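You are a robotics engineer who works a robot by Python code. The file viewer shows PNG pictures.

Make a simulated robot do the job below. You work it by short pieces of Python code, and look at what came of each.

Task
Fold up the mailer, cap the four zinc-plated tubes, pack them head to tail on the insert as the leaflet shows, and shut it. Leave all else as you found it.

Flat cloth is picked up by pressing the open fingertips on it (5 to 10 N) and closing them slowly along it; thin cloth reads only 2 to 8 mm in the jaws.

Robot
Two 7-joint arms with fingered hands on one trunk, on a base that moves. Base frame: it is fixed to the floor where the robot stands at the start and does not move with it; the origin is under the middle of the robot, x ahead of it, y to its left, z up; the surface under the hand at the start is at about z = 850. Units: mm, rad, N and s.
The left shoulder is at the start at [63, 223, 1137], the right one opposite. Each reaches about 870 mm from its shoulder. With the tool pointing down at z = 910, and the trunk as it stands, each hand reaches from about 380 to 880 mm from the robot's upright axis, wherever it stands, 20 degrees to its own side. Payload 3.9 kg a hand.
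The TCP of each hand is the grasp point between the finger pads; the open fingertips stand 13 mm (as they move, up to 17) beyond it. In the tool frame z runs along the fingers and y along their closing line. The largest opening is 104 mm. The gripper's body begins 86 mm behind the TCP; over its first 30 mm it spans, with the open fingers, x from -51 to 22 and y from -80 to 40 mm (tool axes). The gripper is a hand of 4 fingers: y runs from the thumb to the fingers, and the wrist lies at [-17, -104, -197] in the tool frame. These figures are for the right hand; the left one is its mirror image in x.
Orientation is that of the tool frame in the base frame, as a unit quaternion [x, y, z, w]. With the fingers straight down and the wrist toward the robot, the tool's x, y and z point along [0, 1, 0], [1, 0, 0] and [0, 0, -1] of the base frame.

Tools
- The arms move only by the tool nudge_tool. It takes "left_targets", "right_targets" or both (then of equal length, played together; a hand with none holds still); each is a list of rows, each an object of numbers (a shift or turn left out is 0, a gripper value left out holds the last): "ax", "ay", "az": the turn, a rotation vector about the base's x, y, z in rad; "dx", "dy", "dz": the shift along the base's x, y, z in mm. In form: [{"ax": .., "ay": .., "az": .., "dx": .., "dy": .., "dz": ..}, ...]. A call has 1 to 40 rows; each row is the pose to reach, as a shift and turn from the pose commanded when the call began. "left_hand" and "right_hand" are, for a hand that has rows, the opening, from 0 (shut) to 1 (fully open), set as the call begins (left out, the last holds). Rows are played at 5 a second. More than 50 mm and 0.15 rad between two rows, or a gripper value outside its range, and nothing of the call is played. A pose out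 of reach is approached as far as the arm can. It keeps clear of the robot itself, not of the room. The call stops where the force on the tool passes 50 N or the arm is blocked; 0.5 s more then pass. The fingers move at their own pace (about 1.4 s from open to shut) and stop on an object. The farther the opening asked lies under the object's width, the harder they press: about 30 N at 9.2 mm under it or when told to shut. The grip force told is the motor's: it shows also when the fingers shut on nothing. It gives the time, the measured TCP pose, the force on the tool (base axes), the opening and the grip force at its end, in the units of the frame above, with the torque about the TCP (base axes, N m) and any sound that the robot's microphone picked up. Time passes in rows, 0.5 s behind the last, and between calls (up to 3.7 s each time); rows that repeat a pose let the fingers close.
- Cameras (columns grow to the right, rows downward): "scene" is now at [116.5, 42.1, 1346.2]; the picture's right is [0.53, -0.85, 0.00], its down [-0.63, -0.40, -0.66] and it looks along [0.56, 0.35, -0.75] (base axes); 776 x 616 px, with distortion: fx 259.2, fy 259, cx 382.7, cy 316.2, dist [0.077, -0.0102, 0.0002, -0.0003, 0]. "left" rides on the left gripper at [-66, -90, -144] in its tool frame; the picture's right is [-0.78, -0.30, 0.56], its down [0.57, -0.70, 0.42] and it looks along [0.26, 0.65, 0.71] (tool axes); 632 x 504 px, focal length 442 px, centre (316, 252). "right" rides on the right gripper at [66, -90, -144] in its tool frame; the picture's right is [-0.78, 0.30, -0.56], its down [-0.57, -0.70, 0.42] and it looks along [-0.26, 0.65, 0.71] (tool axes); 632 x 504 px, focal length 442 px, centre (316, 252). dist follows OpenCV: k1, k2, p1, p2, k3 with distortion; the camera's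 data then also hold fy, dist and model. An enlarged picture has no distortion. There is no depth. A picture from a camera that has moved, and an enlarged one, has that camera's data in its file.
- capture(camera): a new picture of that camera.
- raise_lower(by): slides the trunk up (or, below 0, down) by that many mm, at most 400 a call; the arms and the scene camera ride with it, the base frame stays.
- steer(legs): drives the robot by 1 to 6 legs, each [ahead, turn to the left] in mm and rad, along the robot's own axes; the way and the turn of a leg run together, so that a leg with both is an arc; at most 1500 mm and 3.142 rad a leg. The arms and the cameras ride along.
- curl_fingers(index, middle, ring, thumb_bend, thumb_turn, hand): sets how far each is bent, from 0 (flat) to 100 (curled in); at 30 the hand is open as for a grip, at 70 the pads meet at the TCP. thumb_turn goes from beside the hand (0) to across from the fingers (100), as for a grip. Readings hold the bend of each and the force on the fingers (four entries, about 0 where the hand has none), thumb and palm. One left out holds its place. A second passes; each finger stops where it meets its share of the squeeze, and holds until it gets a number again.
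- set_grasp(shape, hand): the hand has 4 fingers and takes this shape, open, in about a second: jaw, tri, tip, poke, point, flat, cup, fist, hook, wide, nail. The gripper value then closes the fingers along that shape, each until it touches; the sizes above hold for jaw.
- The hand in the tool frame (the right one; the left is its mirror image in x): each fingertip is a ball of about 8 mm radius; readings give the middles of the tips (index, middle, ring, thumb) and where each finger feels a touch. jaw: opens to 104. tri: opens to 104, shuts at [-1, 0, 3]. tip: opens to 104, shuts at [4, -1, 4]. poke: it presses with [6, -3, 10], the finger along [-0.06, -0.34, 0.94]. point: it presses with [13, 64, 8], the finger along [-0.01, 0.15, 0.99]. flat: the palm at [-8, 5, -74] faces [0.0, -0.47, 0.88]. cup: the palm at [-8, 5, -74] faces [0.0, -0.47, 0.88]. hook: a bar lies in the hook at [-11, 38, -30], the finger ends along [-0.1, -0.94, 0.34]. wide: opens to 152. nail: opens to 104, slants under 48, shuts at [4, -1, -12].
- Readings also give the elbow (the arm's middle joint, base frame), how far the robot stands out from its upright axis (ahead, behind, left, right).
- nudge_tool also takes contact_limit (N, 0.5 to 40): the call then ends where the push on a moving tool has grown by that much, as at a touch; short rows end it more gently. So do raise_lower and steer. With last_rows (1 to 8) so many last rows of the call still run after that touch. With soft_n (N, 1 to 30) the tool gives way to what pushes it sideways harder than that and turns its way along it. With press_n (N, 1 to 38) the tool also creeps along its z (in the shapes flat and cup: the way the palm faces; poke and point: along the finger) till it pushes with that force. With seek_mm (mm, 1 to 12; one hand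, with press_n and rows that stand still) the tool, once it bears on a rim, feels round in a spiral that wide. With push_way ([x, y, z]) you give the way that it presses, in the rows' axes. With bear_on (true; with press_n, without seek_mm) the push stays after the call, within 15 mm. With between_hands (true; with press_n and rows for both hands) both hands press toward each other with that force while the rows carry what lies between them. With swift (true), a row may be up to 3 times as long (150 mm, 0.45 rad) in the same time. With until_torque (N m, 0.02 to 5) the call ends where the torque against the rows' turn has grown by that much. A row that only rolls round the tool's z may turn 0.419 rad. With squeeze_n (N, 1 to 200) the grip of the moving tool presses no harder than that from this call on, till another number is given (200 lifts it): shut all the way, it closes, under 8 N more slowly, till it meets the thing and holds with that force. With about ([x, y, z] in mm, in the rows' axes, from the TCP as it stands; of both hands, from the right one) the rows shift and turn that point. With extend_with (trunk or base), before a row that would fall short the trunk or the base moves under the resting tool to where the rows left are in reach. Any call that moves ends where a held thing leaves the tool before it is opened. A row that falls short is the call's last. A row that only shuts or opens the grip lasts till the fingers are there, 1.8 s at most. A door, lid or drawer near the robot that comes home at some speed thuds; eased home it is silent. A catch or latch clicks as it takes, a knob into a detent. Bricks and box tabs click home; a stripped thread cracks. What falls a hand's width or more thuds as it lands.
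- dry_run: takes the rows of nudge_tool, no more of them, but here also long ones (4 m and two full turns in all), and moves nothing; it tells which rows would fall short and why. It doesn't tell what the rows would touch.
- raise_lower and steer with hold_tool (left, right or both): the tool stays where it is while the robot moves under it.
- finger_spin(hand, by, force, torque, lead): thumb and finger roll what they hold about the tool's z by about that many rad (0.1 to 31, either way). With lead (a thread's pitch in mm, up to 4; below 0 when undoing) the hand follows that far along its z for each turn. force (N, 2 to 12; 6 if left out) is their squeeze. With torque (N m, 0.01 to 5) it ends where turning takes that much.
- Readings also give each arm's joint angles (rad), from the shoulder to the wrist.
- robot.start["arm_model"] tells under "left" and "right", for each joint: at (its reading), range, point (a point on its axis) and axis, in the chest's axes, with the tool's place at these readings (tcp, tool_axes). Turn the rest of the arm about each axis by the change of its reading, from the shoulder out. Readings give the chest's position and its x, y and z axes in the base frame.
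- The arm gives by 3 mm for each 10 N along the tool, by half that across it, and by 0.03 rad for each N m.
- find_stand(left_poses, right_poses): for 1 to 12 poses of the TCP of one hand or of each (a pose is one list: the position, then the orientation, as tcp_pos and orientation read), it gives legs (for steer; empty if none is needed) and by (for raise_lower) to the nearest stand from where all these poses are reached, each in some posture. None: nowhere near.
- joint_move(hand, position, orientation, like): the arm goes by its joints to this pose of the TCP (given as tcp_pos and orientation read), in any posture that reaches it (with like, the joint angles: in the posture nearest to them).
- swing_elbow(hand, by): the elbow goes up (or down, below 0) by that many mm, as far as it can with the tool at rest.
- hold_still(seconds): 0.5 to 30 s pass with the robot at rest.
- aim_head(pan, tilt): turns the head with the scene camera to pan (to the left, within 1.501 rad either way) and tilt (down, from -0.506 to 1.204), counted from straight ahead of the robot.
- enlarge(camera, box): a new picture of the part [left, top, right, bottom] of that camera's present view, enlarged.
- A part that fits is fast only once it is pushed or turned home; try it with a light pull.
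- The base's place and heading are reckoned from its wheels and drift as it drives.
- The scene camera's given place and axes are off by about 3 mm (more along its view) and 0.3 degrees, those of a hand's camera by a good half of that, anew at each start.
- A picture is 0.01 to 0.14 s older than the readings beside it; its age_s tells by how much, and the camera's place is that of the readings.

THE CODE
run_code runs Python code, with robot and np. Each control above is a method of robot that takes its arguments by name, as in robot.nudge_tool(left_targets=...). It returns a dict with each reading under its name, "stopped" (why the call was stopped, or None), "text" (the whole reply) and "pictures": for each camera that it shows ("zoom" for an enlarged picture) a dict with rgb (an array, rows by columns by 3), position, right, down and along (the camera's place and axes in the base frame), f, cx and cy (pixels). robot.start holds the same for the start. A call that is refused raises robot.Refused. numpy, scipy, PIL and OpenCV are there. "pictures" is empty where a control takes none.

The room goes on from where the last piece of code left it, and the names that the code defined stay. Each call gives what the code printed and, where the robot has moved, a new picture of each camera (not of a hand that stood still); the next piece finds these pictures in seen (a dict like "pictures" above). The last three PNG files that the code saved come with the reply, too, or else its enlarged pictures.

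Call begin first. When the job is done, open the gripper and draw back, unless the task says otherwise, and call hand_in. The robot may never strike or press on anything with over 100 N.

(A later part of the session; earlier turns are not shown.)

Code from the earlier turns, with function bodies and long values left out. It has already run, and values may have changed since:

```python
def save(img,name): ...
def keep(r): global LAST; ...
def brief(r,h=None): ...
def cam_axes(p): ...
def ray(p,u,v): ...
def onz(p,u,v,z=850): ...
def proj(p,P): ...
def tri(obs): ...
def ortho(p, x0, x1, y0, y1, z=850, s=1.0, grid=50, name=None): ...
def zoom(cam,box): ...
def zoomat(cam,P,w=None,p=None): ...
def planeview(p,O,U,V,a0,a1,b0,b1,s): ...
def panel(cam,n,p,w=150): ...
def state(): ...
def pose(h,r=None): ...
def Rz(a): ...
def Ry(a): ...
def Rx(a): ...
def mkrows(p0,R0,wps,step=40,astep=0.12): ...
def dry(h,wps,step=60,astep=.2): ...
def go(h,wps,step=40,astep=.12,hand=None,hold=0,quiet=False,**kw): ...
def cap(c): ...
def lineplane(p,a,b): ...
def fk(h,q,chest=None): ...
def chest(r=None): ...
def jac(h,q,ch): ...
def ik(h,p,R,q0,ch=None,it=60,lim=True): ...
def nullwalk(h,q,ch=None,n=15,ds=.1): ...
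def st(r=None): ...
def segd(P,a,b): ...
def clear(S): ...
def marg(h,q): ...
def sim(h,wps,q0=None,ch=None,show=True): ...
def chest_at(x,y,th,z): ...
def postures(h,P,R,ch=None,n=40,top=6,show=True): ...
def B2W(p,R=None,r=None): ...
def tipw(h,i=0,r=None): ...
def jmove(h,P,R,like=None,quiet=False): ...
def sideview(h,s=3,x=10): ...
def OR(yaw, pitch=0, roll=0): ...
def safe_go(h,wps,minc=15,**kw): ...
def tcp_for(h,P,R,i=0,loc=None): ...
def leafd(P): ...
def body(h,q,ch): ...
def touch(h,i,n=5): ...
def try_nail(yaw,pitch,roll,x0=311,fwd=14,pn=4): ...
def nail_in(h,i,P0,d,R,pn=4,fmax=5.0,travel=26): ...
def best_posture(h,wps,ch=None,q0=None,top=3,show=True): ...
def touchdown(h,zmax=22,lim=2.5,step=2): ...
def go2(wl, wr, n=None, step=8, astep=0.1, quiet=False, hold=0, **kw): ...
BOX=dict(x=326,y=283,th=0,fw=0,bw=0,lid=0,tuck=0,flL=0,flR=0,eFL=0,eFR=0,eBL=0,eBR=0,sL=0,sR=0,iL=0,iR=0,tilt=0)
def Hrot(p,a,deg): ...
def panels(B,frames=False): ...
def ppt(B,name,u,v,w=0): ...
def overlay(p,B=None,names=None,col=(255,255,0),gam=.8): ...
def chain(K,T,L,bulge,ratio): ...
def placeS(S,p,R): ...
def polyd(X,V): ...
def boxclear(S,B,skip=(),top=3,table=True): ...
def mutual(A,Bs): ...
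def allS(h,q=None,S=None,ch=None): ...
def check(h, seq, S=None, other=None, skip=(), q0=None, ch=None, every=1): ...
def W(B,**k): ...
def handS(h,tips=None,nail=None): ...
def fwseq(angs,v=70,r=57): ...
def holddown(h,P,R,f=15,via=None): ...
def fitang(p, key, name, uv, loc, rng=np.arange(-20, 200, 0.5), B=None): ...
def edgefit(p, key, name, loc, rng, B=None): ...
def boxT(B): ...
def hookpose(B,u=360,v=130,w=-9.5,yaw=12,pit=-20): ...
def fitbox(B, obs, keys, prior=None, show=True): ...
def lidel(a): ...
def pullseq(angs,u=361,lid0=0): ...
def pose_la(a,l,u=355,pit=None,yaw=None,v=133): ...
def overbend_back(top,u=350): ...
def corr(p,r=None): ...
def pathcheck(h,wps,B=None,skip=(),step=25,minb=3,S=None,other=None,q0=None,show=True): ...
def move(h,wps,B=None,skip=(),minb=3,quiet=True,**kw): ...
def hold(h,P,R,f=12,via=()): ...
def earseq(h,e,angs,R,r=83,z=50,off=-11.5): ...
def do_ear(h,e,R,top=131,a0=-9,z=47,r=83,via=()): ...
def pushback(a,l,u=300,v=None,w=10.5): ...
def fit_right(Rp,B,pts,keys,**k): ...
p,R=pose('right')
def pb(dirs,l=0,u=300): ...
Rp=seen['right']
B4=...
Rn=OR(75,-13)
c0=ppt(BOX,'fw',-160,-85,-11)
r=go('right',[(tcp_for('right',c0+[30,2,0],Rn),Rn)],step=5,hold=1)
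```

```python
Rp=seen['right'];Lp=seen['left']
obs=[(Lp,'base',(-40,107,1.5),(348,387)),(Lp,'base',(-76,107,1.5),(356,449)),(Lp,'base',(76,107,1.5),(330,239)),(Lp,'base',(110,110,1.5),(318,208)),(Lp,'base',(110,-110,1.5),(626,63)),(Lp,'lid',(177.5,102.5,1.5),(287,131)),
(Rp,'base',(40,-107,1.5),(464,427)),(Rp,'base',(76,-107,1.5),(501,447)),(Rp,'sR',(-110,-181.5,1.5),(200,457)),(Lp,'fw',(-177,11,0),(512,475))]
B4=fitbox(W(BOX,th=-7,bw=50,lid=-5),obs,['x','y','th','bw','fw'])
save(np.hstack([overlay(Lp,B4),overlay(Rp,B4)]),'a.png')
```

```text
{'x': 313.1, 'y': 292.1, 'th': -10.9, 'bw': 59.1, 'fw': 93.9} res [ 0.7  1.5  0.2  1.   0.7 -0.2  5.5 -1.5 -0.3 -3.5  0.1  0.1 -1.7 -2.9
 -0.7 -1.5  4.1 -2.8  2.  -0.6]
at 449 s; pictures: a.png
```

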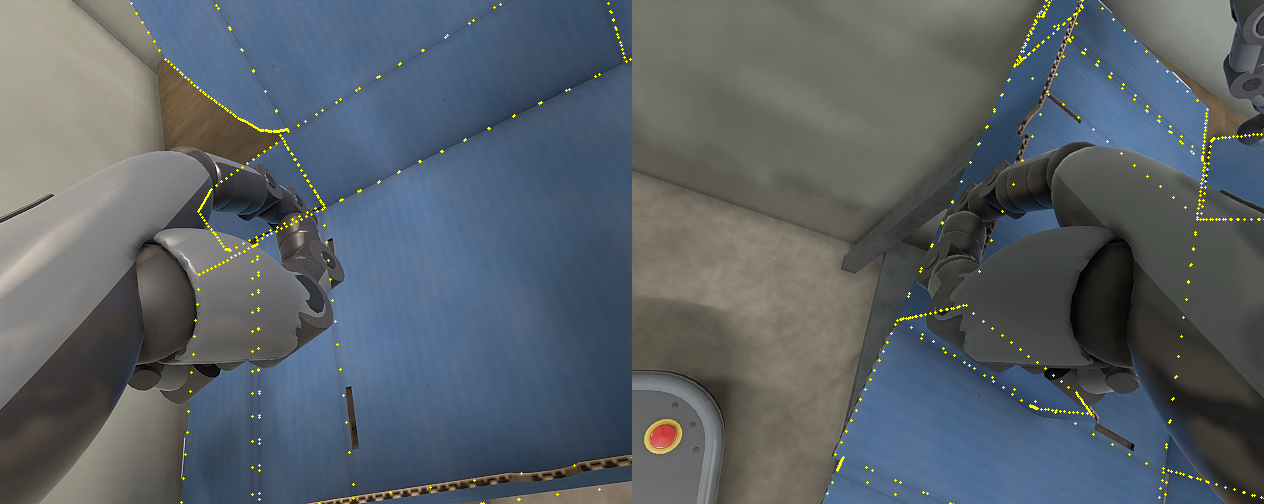

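```python
BOX.update(B4);BOX['fw']=90;BOX['lid']=-5
c0=ppt(BOX,'iR',-104.5-9,-215,-3);print(c0)
Rn=OR(78,-13)
p=pose('right')[0]
move('right',[(p+[-10,0,0],None),(p+[-10,0,45],None),(tcp_for('right',c0+[-8,0,95],Rn),Rn),(tcp_for('right',c0+[-8,0,-2],Rn),Rn)],step=25,minb=-2)
print(tipw('right').round(1))
r=go('right',[(tcp_for('right',c0+[38,-3,-2],Rn),Rn)],step=4,hold=1)
```

```text
[160.99216587 102.44120955 848.        ]
right box (6, 'indexD-fw') other (53, 'palm/cam') room (99, 'elbow-leaf') marg (0.0, 4) e0
right hand out of reach, approached as far as the arm can row 6 (row 6: the arm would meet the robot's body; short by 26.0 mm and 0.017 rad)
[168.4 202.2 945.4]
t=458.2 stop=None
 right pos=[199.4, 36.8, 860.3] q=[0.104, 0.988, -0.112, -0.012] F=[-0.4, 0.8, 0.8] T=[0.09, 0.01, 0.0] open=0.2 g=0.0 ff=[1.4, 0.0, 0.0, 0.1, 0.1, 0.0]
  right_touch: [[9.6, 69.4, 5.0], None, None, None]
  right joints allow a turn about the tool's z of: [1.745, -1.047]
  stops so far: 2
at 458 s; pictures: scene, right
```

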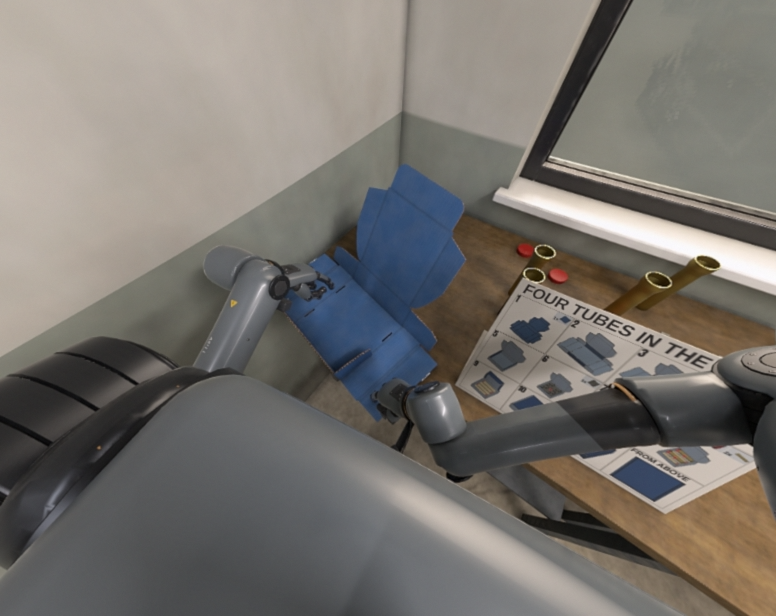

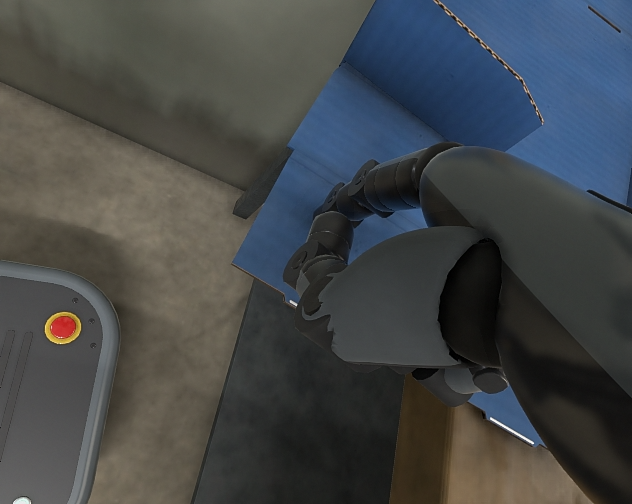

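```python
_go=go
def go(h,wps,strict=True,**kw):
    r=_go(h,wps,**kw)
    bad=[(k,r[k]) for k in r if 'out of reach' in k or 'leant' in k]
    for k in r:
        if 'sound' in k or 'heard' in k:print('SOUND',k,r[k])
    if bad:
        print(bad)
        if strict:raise Exception('fell short')
    return r
r=go('right',[(pose('right')[0]+[0,0,18],None),(pose('right')[0]+[10,0,70],None)],step=3,hold=2)
```

```text
t=463.5 stop=None
 right pos=[208.7, 36.9, 932.0] q=[0.102, 0.988, -0.113, -0.01] F=[-0.2, 0.3, -0.4] T=[-0.02, 0.02, -0.01] open=0.2 g=0.2 ff=[0.0, 0.1, 0.1, 0.1, 0.1, 0.0]
  left_mean force: [0.46, -0.03, 0.33]
  right_mean force: [0.01, -0.27, 0.4]
  right joints allow a turn about the tool's z of: [0.524, -0.698]
  stops so far: 2
at 464 s; pictures: scene, right
```

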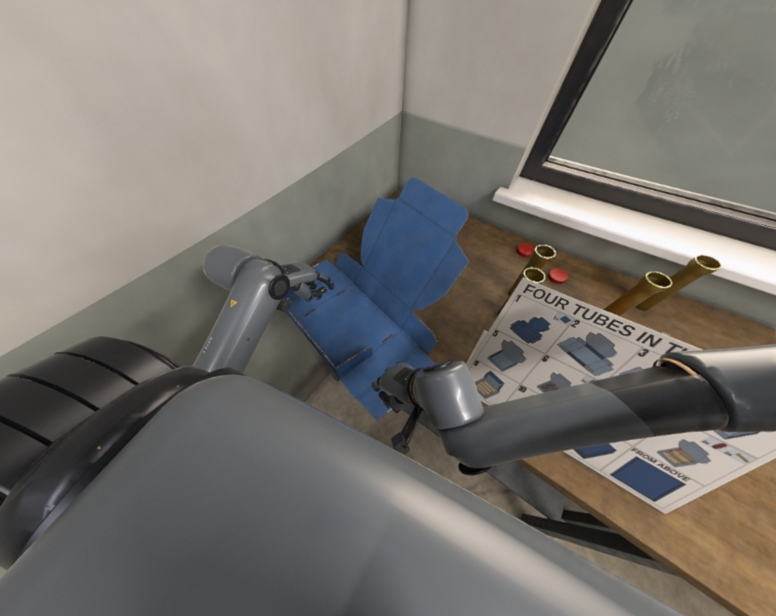

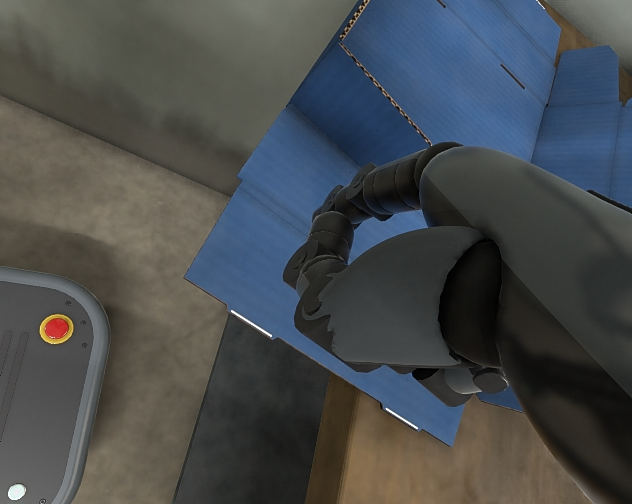

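```python
def move(h,wps,B=None,skip=(),minb=3,quiet=True,**kw):
    c=pathcheck(h,wps,B,skip,minb=minb)
    if not c['ok']:raise Exception('path not clear')
    p0,R0=pose(h);t=robot.dry_run(**{h+'_targets':mkrows(p0,R0,wps,50,.15)[:40]})['text']
    if 'every row is in reach' not in t:raise Exception(t)
    r=go(h,wps,quiet=quiet,**kw)
    if r['stopped']:print('STOP',r['stopped']);raise Exception('stopped')
    return r
Rp=seen['right'];Lp=cap('left')
obs=[(Lp,'base',(-40,107,1.5),(348,387)),(Rp,'iR',(-103,-253.5,1.5),(185,277)),(Rp,'iR',(103,-253.5,1.5),(452,447)),(Rp,'sR',(-110,-181.5,1.5),(238,176)),(Rp,'base',(40,107,1.5),(501,65)),(Rp,'base',(76,107,1.5),(523,88))][1:]
B4=fitbox(BOX,obs,['x','y','th']);BOX.update(B4)
r=keep(robot.steer(legs=[[-55,0]],hold_tool='right'));st()
c0=ppt(BOX,'iR',-104.5-9,-215,-3);print(c0)
move('right',[(tcp_for('right',c0+[-10,0,60],Rn),Rn),(tcp_for('right',c0+[-10,0,-2],Rn),Rn)],step=20,minb=1)
print(tipw('right').round(1))
```

```text
{'x': 312.6, 'y': 292.1, 'th': -10.9} res [ 0.1  0.9 -1.8 -0.9  0.9  0.1 -0.5 -0.4  0.8  0.3]
base [-80.7, -84.0, 0.216] chest [-83.4, -84.4, 1298.2] out [459.0, 235.0, 427.0, 386.0] elb [-185.7, 218.4, 1042.1] [342.8, -309.3, 1302.2] 
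 qL [-0.438, 0.326, 0.208, 2.403, 0.536, -1.358, -0.127] 
 qR [1.461, 0.698, -1.957, 2.316, 0.621, -0.838, 1.145]
[160.49216587 102.44120955 848.        ]
right box (10, 'indexT-iR') other (185, 'indexK/cam') room (125, 'palm-table') marg (0.15, 4) e0
[151.2 102.1 844.3]
at 467 s; pictures: scene, right, left
```

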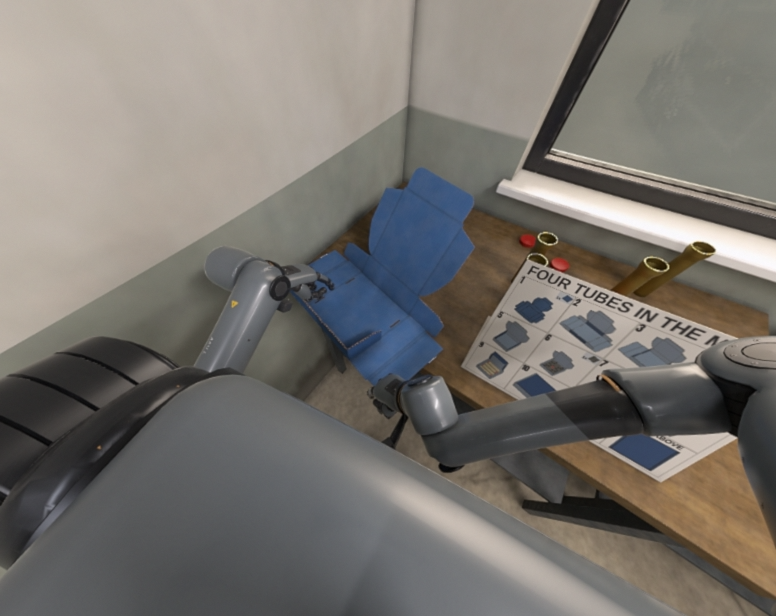

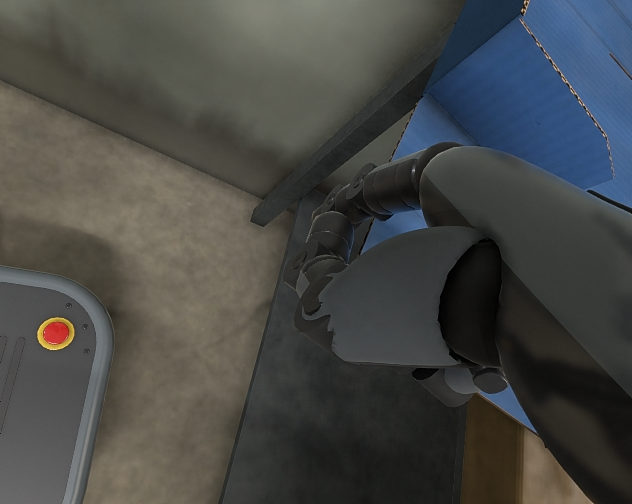

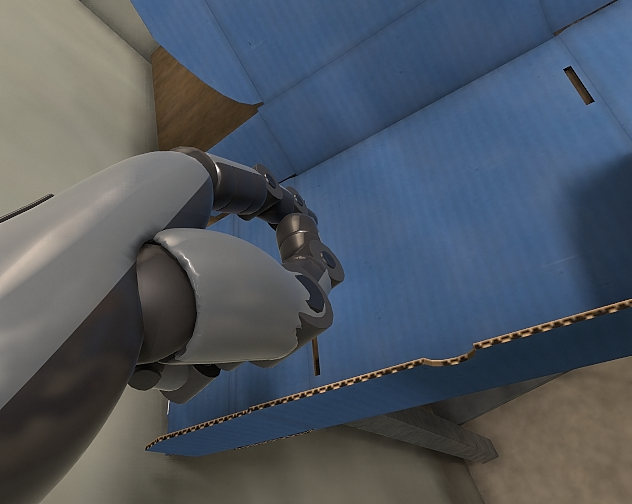

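```python
r=go('right',[(pose('right')[0]+[52,-4,2],None)],step=4,hold=1)
r=go('right',[(pose('right')[0]+[-8,0,0],None),(pose('right')[0]+[-8,0,100],None)],step=20,quiet=True)
```

```text
t=470.8 stop=None
 right pos=[202.5, 34.8, 862.9] q=[0.102, 0.988, -0.113, -0.011] F=[0.0, 1.0, -0.1] T=[0.01, -0.05, 0.0] open=0.2 g=0.0 ff=[0.3, 0.1, 0.0, 0.0, 0.0, 0.1]
  right joints allow a turn about the tool's z of: [2.094, -0.873]
  stops so far: 2
at 473 s; pictures: scene, right
```

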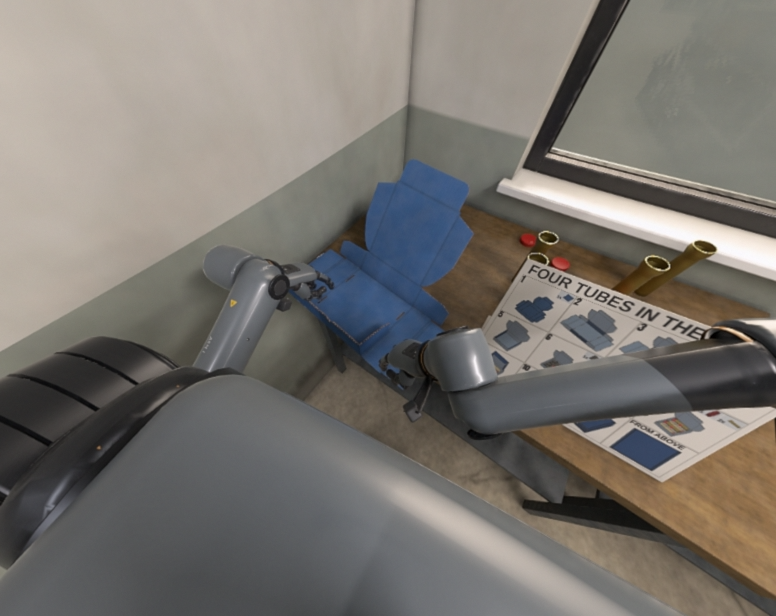

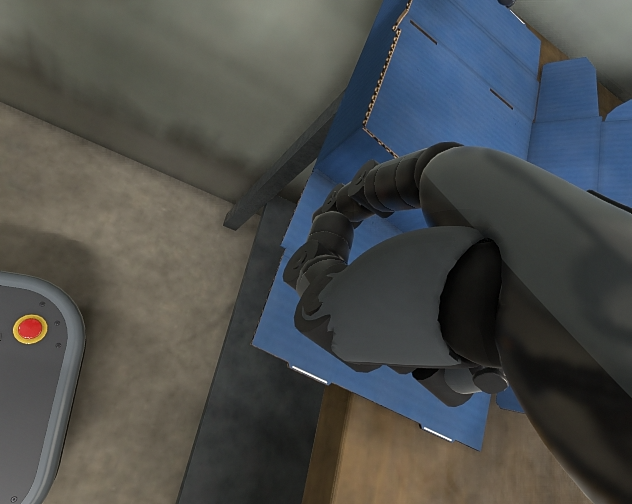

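```python
Rp=seen['right'];Zc=corr(zoom('scene',[280,145,520,335]));Lp=cap('left')
obs=[(Rp,'iR',(-103,-253.5,1.5),(252,345)),(Rp,'iR',(103,-253.5,1.5),(480,451)),(Rp,'sR',(-110,-181.5,1.5),(280,245)),(Rp,'base',(40,107,1.5),(490,89)),(Rp,'base',(76,107,1.5),(513,109)),(Rp,'base',(-76,107,1.5),(411,21)),(Rp,'base',(-40,107,1.5),(437,43)),(Rp,'lid',(177.5,102.5,1.5),(602,121)),(Rp,'eBL',(169,190,1.5),(596,67)),(Rp,'fw',(-177,-110,0),(364,127))]
B4=fitbox(BOX,obs,['x','y','th','bw','fw']);BOX.update(B4)
save(overlay(Zc),'a.png');save(overlay(Lp),'b.png')
```

```text
{'x': 330.6, 'y': 290.6, 'th': -4.9, 'bw': 59.1, 'fw': 91.1} res [ 0.2 -0.6 -1.3 -0.3  2.4 -0.4 -0.4  1.3 -1.2  0.2 -0.8  1.4 -0.7  1.6
 -1.6 -0.4 -1.8  0.6  0.4 -0.5]
at 473 s; pictures: a.png, b.png
```

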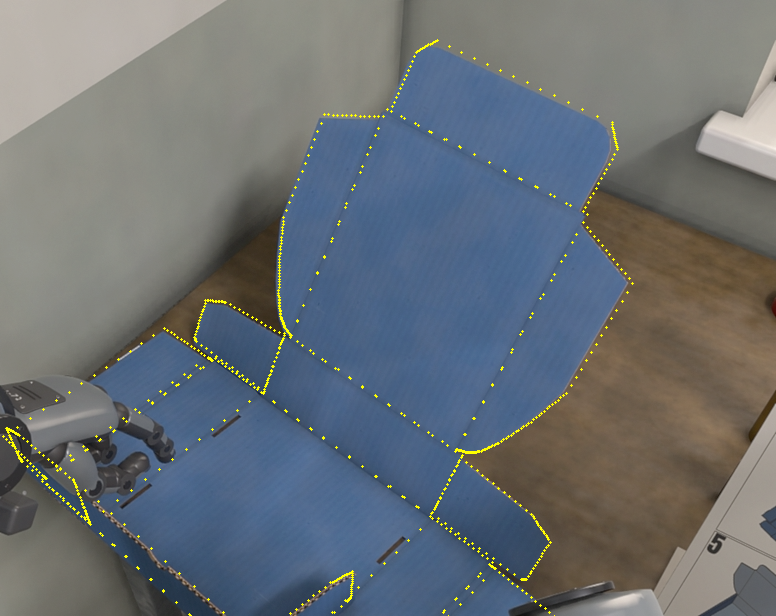

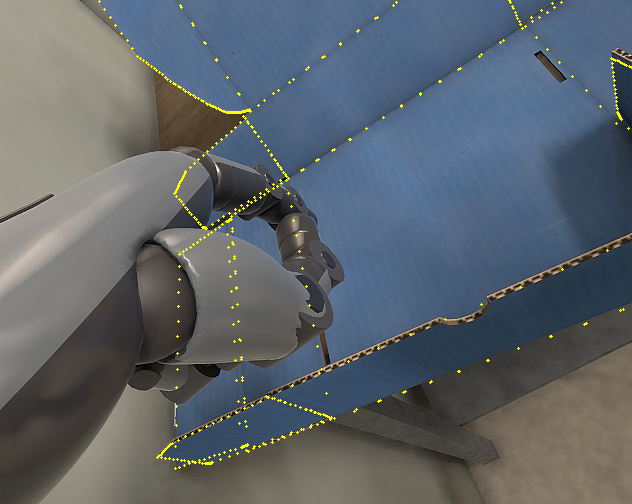

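```python
RLp=OR(-5,-20);SL=handS('left')
for u in(88,91,94,97):
    p=tcp_for('left',ppt(BOX,'base',u,45,8.5),RLp);A=placeS(SL,p,RLp)
    print(u,[(a,boxclear(A,W(BOX,bw=a,lid=0),[('index','base'),('index','TABLE')],1)[0]) for a in(80,85,90)])
p=tcp_for('left',ppt(BOX,'base',95,45,8.5),RLp)
c=pathcheck('left',[(p+[-30,0,100],RLp),(p+[0,0,10],RLp)]);othL=allS('left',c['q'])
def earpose(e,a,bw,R,z=46,r=83,off=-11.5,lid=-2):
    su=-1 if e[1]=='F' else 1;sv=1 if e[2]=='L' else -1;B=W(BOX,**{e:a},bw=bw,lid=lid)
    return tcp_for('right',ppt(B,e,su*(110+z),sv*(110+r),off),R),R,B
sqA=[earpose('eBR',0,59,OR(5,-40),z=95,off=-22),earpose('eBR',0,59,OR(5,-40),off=-18),earpose('eBR',0,59,OR(5,-40)),earpose('eBR',3,72,OR(8,-28)),earpose('eBR',6,85,OR(12,-17))]
sqB=[earpose('eBR',a,85,OR(float(np.interp(a,[0,90],[12,35])),-16)) for a in(15,27,39,51,63,75,87,99,111,122,131)]
pa=[(tcp_for('right',(330,90,1000),OR(30,-20)),OR(30,-20)),(sqA[0][0]+[-30,0,45],OR(5,-35)),sqA[0][:2]]
c=pathcheck('right',pa,other=othL)
check('right',sqA+sqB[1::2]+sqB[-1:],q0=c['q'],other=othL,skip=[('indexT','eBR')]);
```

```text
88 [(80, (11, 'indexD-bw')), (85, (9, 'indexP-bw')), (90, (5, 'indexP-bw'))]
91 [(80, (9, 'indexD-bw')), (85, (6, 'indexP-bw')), (90, (2, 'indexP-bw'))]
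94 [(80, (6, 'indexD-bw')), (85, (3, 'indexP-bw')), (90, (-1, 'indexP-bw'))]
97 [(80, (3, 'indexD-bw')), (85, (0, 'indexP-bw')), (90, (-4, 'indexP-bw'))]
left box (10, 'indexT-base') other (179, 'cam/indexK') room (98, 'palm-table') marg (0.18, 4) e0
right box (19, 'indexK-flR') other (156, 'indexP/cam') room (28, 'palm-leaf') marg (0.1, 4) e0
0 [445  65 961] e0 (29, 'flange-leaf') (0.76, 6) [(18, 'indexK-flR'), (31, 'palm-LEAF'), (46, 'indexD-eBR')] (163, 'cam/cam')
1 [416  68 921] e0 (34, 'palm-leaf') (0.84, 6) [(10, 'indexD-eBR'), (24, 'indexT-TABLE'), (27, 'palm-flR')] (134, 'cam/cam')
2 [411  68 924] e0 (33, 'palm-leaf') (0.83, 6) [(4, 'indexD-eBR'), (27, 'indexT-TABLE'), (29, 'indexK-flR')] (131, 'cam/cam')
3 [392  66 922] e0 (31, 'palm-leaf') (0.79, 4) [(4, 'indexD-eBR'), (32, 'indexK-flR'), (35, 'indexT-TABLE')] (114, 'cam/cam')
4 [375  62 915] e0 (38, 'palm-leaf') (0.62, 4) [(4, 'indexD-eBR'), (36, 'indexK-flR'), (38, 'indexT-iR')] (119, 'cam/cam')
5 [349  63 916] e0 (63, 'palm-leaf') (0.54, 4) [(3, 'indexD-eBR'), (39, 'indexT-iR'), (39, 'indexT-tR')] (133, 'cam/cam')
6 [324  78 919] e0 (90, 'palm-leaf') (0.52, 4) [(2, 'indexD-eBR'), (42, 'indexT-sR'), (43, 'indexT-tR')] (136, 'cam/cam')
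7 [311 103 921] e0 (117, 'palm-leaf') (0.57, 4) [(1, 'indexD-eBR'), (41, 'indexT-eFR'), (44, 'indexT-sR')] (124, 'palm/cam')
8 [311 135 921] e0 (130, 'palm-table') (0.67, 4) [(-1, 'indexD-eBR'), (27, 'indexT-eFR'), (44, 'indexT-base')] (93, 'palm/cam')
9 [321 166 921] e0 (129, 'palm-table') (0.69, 2) [(-1, 'indexD-eBR'), (38, 'thumbD-eFR'), (44, 'indexT-base')] (65, 'palm/cam')
10 [328 177 920] e0 (128, 'palm-table') (0.65, 2) [(-1, 'indexD-eBR'), (43, 'indexT-base'), (45, 'indexT-TABLE')] (57, 'palm/cam')
at 473 s; pictures: none, as the robot has not moved
```

```python
Ph=ppt(BOX,'base',95,45,0)
Pt=tcp_for('left',(Ph[0],Ph[1],871),RLp)
move('left',[(Pt+[-30,0,100],RLp),(Pt,RLp)],step=30)
touchdown('left',lim=3,step=3)
r=go('left',[(None,None)],hold=8,press_n=12,bear_on=True,quiet=True);print(tipw('left').round(1),Ph.round(1),r['left_ft_force'])
move('right',pa+[sqA[1][:2]],step=25)
r=go('right',[s[:2] for s in sqA[2:]+sqB[:2]],step=7,hold=2,contact_limit=3);print(r['right_mean force'])
save(overlay(corr(zoom('scene',[280,145,520,390])),sqB[1][2]),'a.png')
```

```text
left box (11, 'indexT-base') other (180, 'cam/indexK') room (100, 'palm-table') marg (0.16, 4) e0
[430.2 328.  862. ] [429.1 327.3 851. ] [-2.8, 0.5, 12.8]
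right box (9, 'indexT-eBR') other (141, 'cam/cam') room (28, 'palm-leaf') marg (0.1, 4) e0
t=488.0 stop=None
 right pos=[349.8, 61.6, 915.8] q=[0.578, 0.804, -0.11, -0.082] F=[0.6, 0.4, 0.3] T=[0.01, -0.01, -0.01] open=96.1 g=0.0 ff=[0.6, 0.0, 0.1, 0.0, 0.1, 0.1]
  left_mean force: [-2.48, 0.26, 13.74]
  left_still pressing with: 12
  left_touch: [[-12.9, 68.4, 5.6], None, None, None]
  right_mean force: [0.36, -0.07, 0.34]
  right_touch: [[19.2, 56.2, -16.3], None, None, None]
  right joints allow a turn about the tool's z of: [1.92, -0.873]
  stops so far: 2
[0.36, -0.07, 0.34]
at 488 s; pictures: scene, right, left, a.png
```

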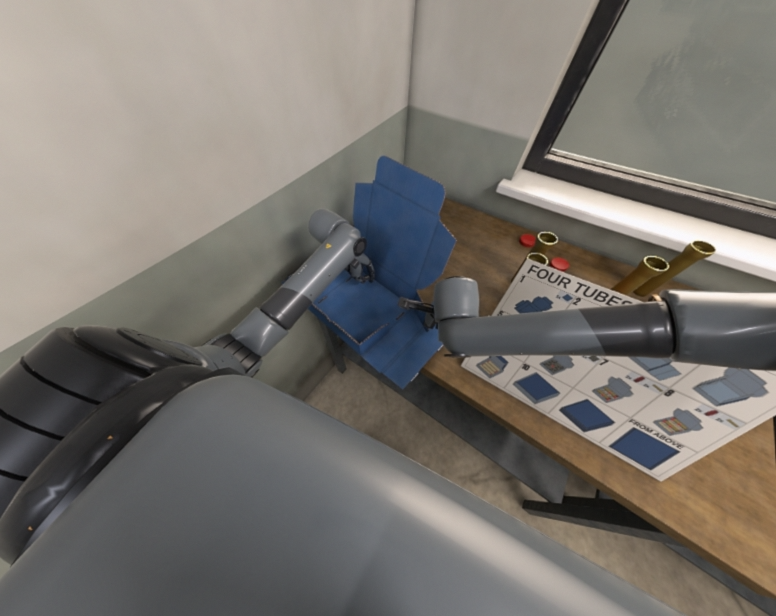

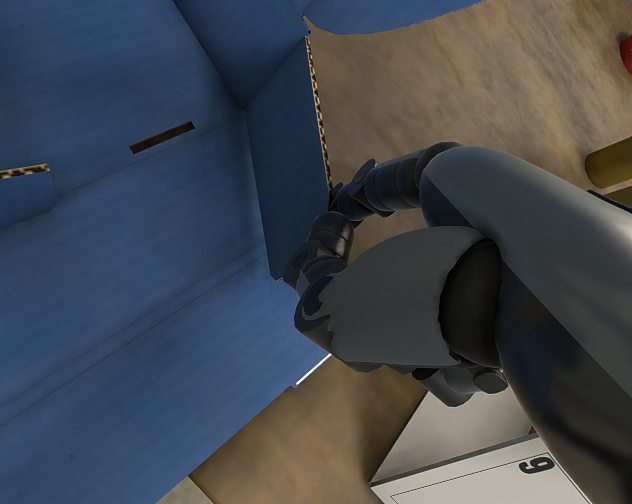

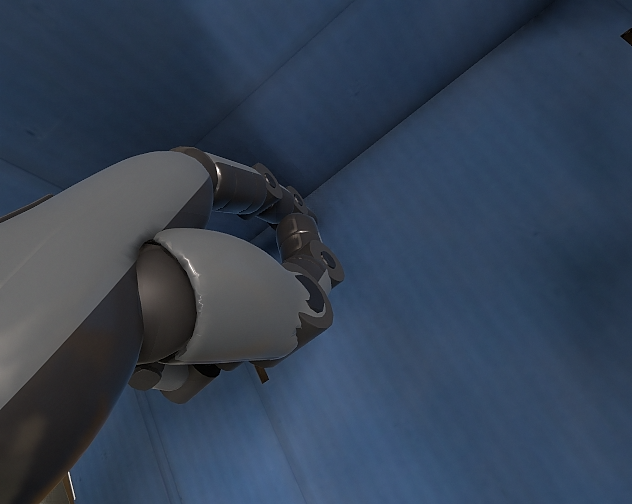

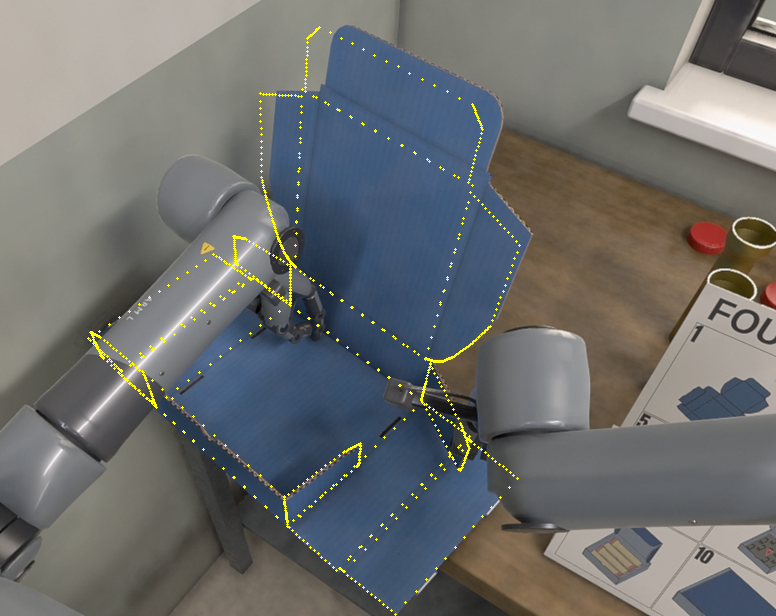

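```python
def sqE(angs,bw=84):return [earpose('eBR',a,bw,OR(float(np.interp(a,[0,90],[12,35])),-16),z=47) for a in angs]
r=go('right',[s[:2] for s in sqE([39,51,63,75,87])],step=9,hold=1,contact_limit=3,quiet=True);print(r['stopped'],r['right_finger forces'])
if not r['stopped']:
    r=go('right',[s[:2] for s in sqE([99,111,122,132])],step=9,hold=2,contact_limit=3,quiet=True);print(r['stopped'],r['right_finger forces'])
    pb_=cap('right')
    r=go('right',[s[:2] for s in sqE([120,108,96,84,72])],step=12,quiet=True)
    r=go('right',[(pose('right')[0]+[-5,-15,55],None)],step=20,quiet=True)
    save(pb_['rgb'],'a.png')
```

```text
None [0.4, 0.0, 0.0, 0.0, 0.0, 0.0]
None [0.5, 0.0, 0.0, 0.0, 0.0, 0.1]
at 499 s; pictures: scene, right, left, a.png
```

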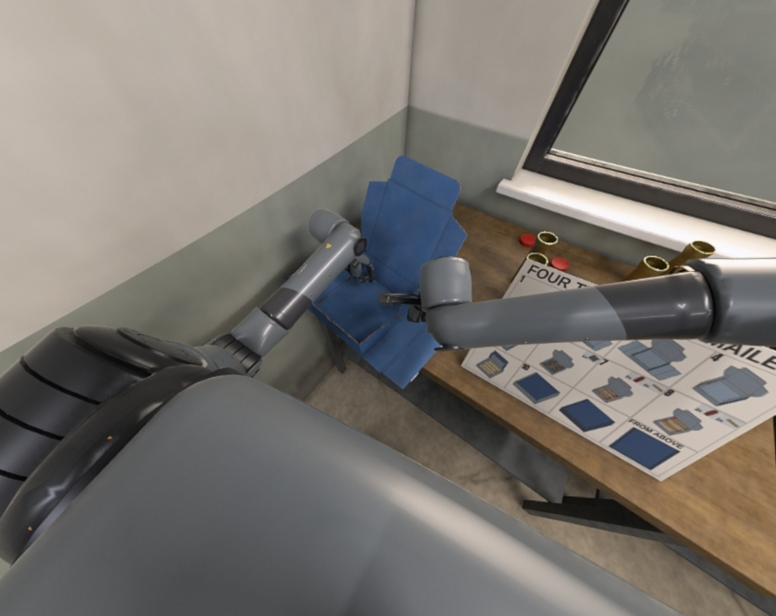

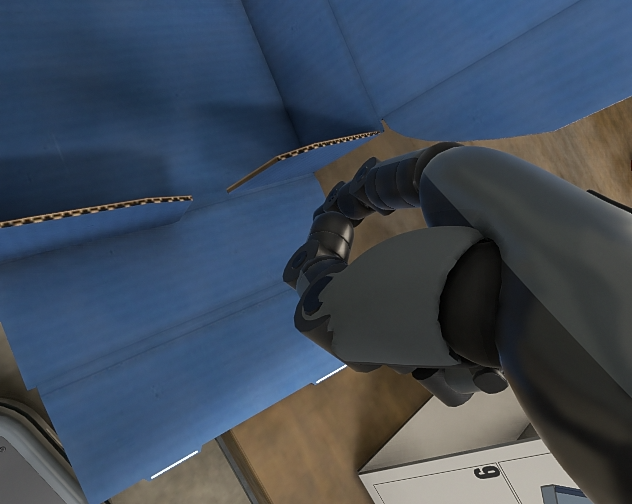

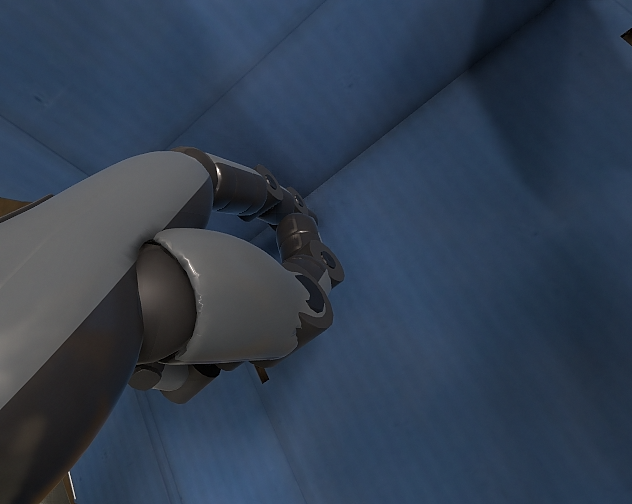

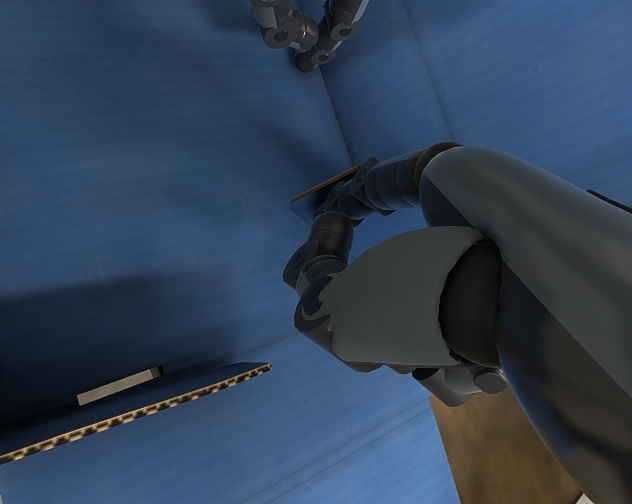

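```python
Rp=seen['right']
obs=[(Rp,'eBR',(175,-110,0),(379,131)),(Rp,'eBR',(169,-190,0),(279,158)),(Rp,'eBR',(158,-215.5,0),(228,191)),(Rp,'eFR',(-158,-215.5,0),(192,198)),(Rp,'sR',(110,-112.5,1.5),(313,172)),(Rp,'sR',(-110,-181.5,1.5),(27,390)),(Rp,'flR',(270,-161,1.5),(549,131))]
B4=fitbox(W(BOX,bw=70,eBR=90),obs,['x','y','th','bw','lid','eBR','eFR'],prior=dict(x=1,y=1,th=.3))
RR=OR(55,-10)
check('right',[(tcp_for('right',ppt(B4,'base',0,-40,z),RR),RR,B4) for z in(100,50,9)],skip=[('indexT','*')],other=[('x',np.zeros(3),1)])
```

```text
{'x': 330.5, 'y': 290.0, 'th': -4.7, 'bw': 79.8, 'lid': -19.5, 'eBR': 84.1, 'eFR': 86.1} res [-11.1   1.4  -1.3   6.4   5.9  -7.2  -0.7   0.2   1.1   1.7   3.4  -2.7
  -3.8   3.   -0.1  -0.6   0.6]
0 [302 192 961] e0 (146, 'palm-leaf') (0.49, 4) [(65, 'ringP-eBR'), (76, 'thumbD-eFR'), (95, 'thumbD-fw')] (1027, 'indexT/x')
1 [302 192 911] e0 (120, 'palm-table') (0.65, 2) [(21, 'ringP-eBR'), (35, 'thumbD-eFR'), (55, 'indexD-base')] (982, 'indexT/x')
2 [302 192 870] e0 (79, 'palm-table') (0.6, 2) [(2, 'ringD-eBR'), (4, 'thumbP-eFR'), (14, 'indexD-base')] (945, 'indexT/x')
at 499 s; pictures: none, as the robot has not moved
```

```python
go('right',[(pose('right')[0]+[-70,-40,30],OR(55,-10))],quiet=True)
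Zc=corr(zoom('scene',[290,145,500,395]));Rp=cap('right')
save(Zc['rgb'],'a.png')
```

```text
at 500 s; pictures: scene, right, left, a.png
```

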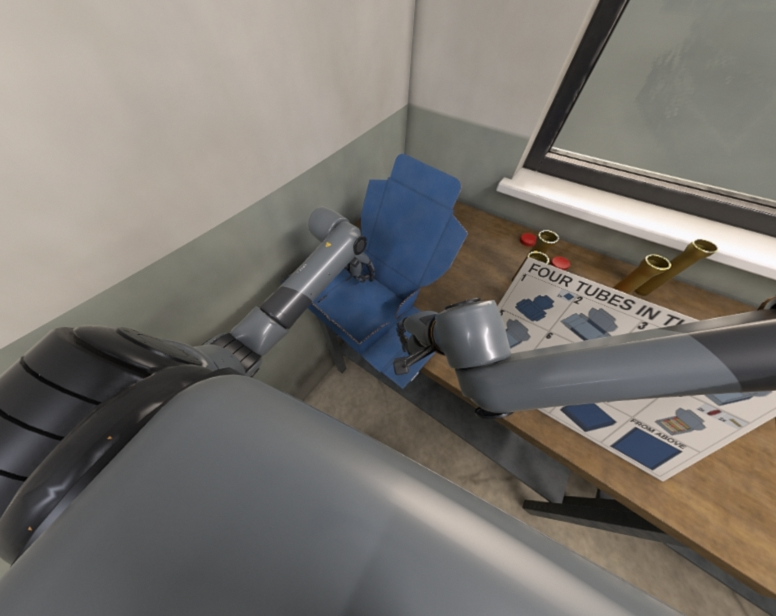

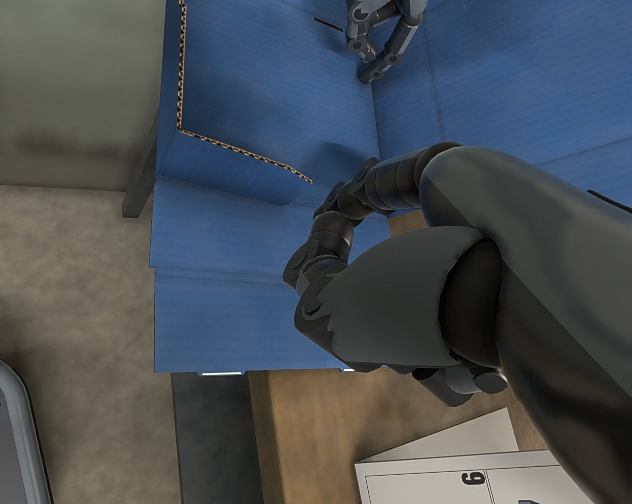

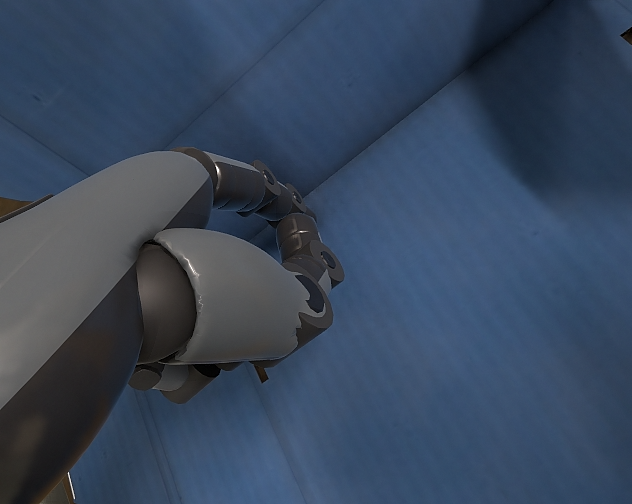

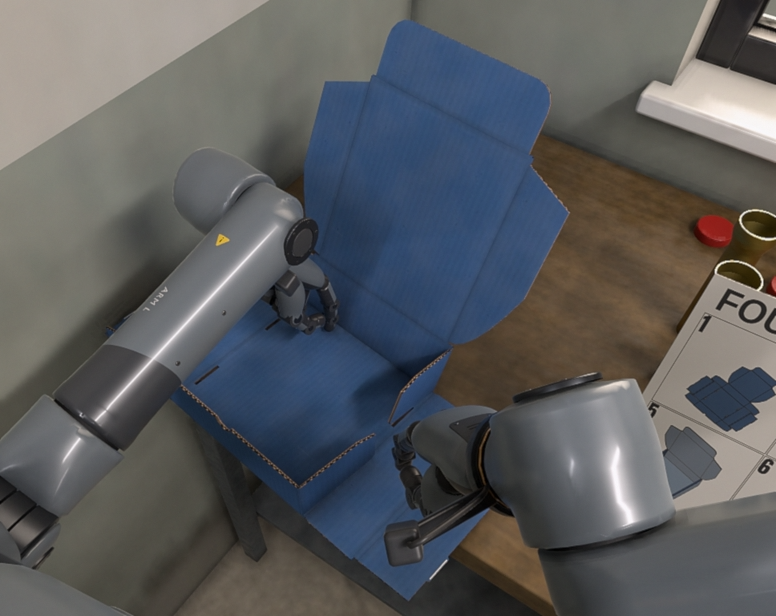

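```python
obs=[(Zc,'eBR',(175,-110,0),(449,349)),(Zc,'eBR',(169,-190,0),(402,390)),(Zc,'eBR',(158,-215.5,0),(390,418)),(Zc,'flR',(365,-161,1.5),(569,212)),(Zc,'flL',(365,161,1.5),(325,82)),(Zc,'lid',(392.5,-102.5,1.5),(533,154)),(Zc,'eFR',(-158,-215.5,0),(374,435)),(Zc,'fw',(-177,-110,0),(300,486)),
(Rp,'eFR',(-158,-215.5,0),(312,183)),(Rp,'fw',(-177,-110,0),(180,129)),(Rp,'iR',(-103,-253.5,1.5),(155,372)),(Rp,'sR',(-110,-181.5,1.5),(149,267))]
B4=fitbox(W(BOX,bw=70,eBR=90),obs,['x','y','th','bw','lid','eBR','eFR','fw'])
save(overlay(Zc,B4),'a.png')
```

```text
{'x': 328.8, 'y': 290.2, 'th': -4.6, 'bw': 78.5, 'lid': -18.3, 'eBR': 84.3, 'eFR': 86.3, 'fw': 91.3} res [-2.9  1.9  2.   2.  -0.2 -3.5  0.7  1.9 -0.2 -0.9 -0.2  3.3 -0.3 -0.6
 -1.8 -0.1 -2.4  0.4  0.1  0.1  1.3  0.7  2.  -0.8]
at 500 s; pictures: a.png
```

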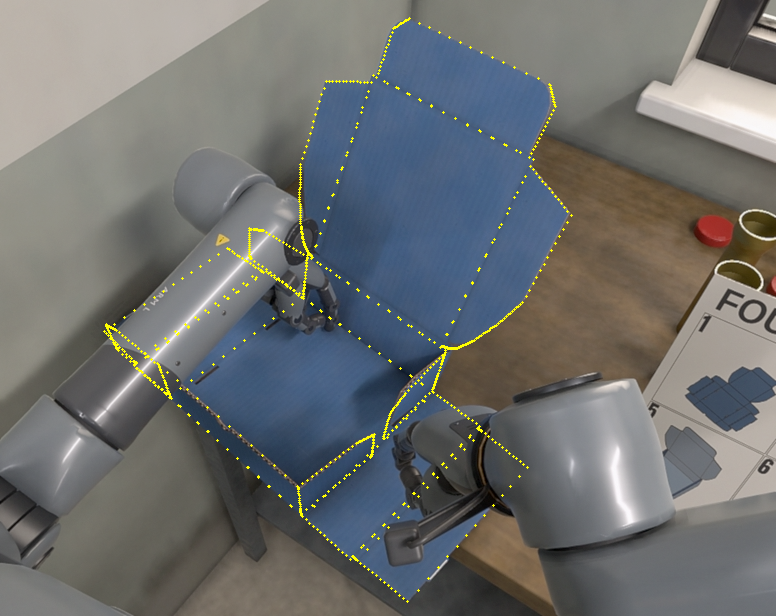

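```python
BOX.update(B4)
def ear_arc(h,e,Rf,a0,top,z=47,r=83,B=None,via=(),back=55):
    su=-1 if e[1]=='F' else 1;sv=1 if e[2]=='L' else -1;B=B or BOX
    def ps(a):
        R=Rf(a) if callable(Rf) else Rf;Bq=W(B,**{e:a})
        return tcp_for(h,ppt(Bq,e,su*(110+z),sv*(110+r),-11.5),R),R,Bq
    s0=ps(a0)
    move(h,list(via)+[(s0[0]+[0,0,50],s0[1]),s0[:2]],step=30,minb=1)
    angs=list(np.arange(a0+12,top-5,12))+[top];sq=[ps(a) for a in angs]
    for s in sq[::3]+sq[-1:]:
        A=placeS(handS(h),s[0],s[1]);c=boxclear(A,s[2],[('index',e)],1)[0];m=mutual(A,allS('left' if h=='right' else 'right'))
        if c[0]<2 or m[0]<15:raise Exception(str((c,m)))
    r1=go(h,[s[:2] for s in sq],step=11,hold=2,quiet=True,contact_limit=3);print(e,'top',r1['stopped'],r1[h+'_finger forces'])
    if r1['stopped']:raise Exception('stopped')
    go(h,[ps(a)[:2] for a in np.linspace(top-11,top-back,5)],step=14,quiet=True)
    go(h,[(pose(h)[0]+[0,0,55],None)],step=20,quiet=True)
ear_arc('right','eFR',OR(62,-13),70,139);BOX['eFR']=93
ear_arc('right','eBR',OR(33,-16),66,141,z=45);BOX['eBR']=93
go('right',[(pose('right')[0]+[-60,-45,25],OR(55,-10))],quiet=True)
save(overlay(corr(zoom('scene',[290,245,450,395]))),'a.png')
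```

```text
right box (21, 'indexD-eFR') other (121, 'indexP/cam') room (119, 'palm-table') marg (0.16, 4) e0
eFR top None [0.7, 0.0, 0.0, 0.0, 0.0, 0.0]
right box (26, 'indexD-eBR') other (104, 'index1/cam') room (103, 'palm-leaf') marg (0.4, 4) e0
eBR top None [0.5, 0.0, 0.0, 0.0, 0.0, 0.0]
at 522 s; pictures: scene, right, a.png
```

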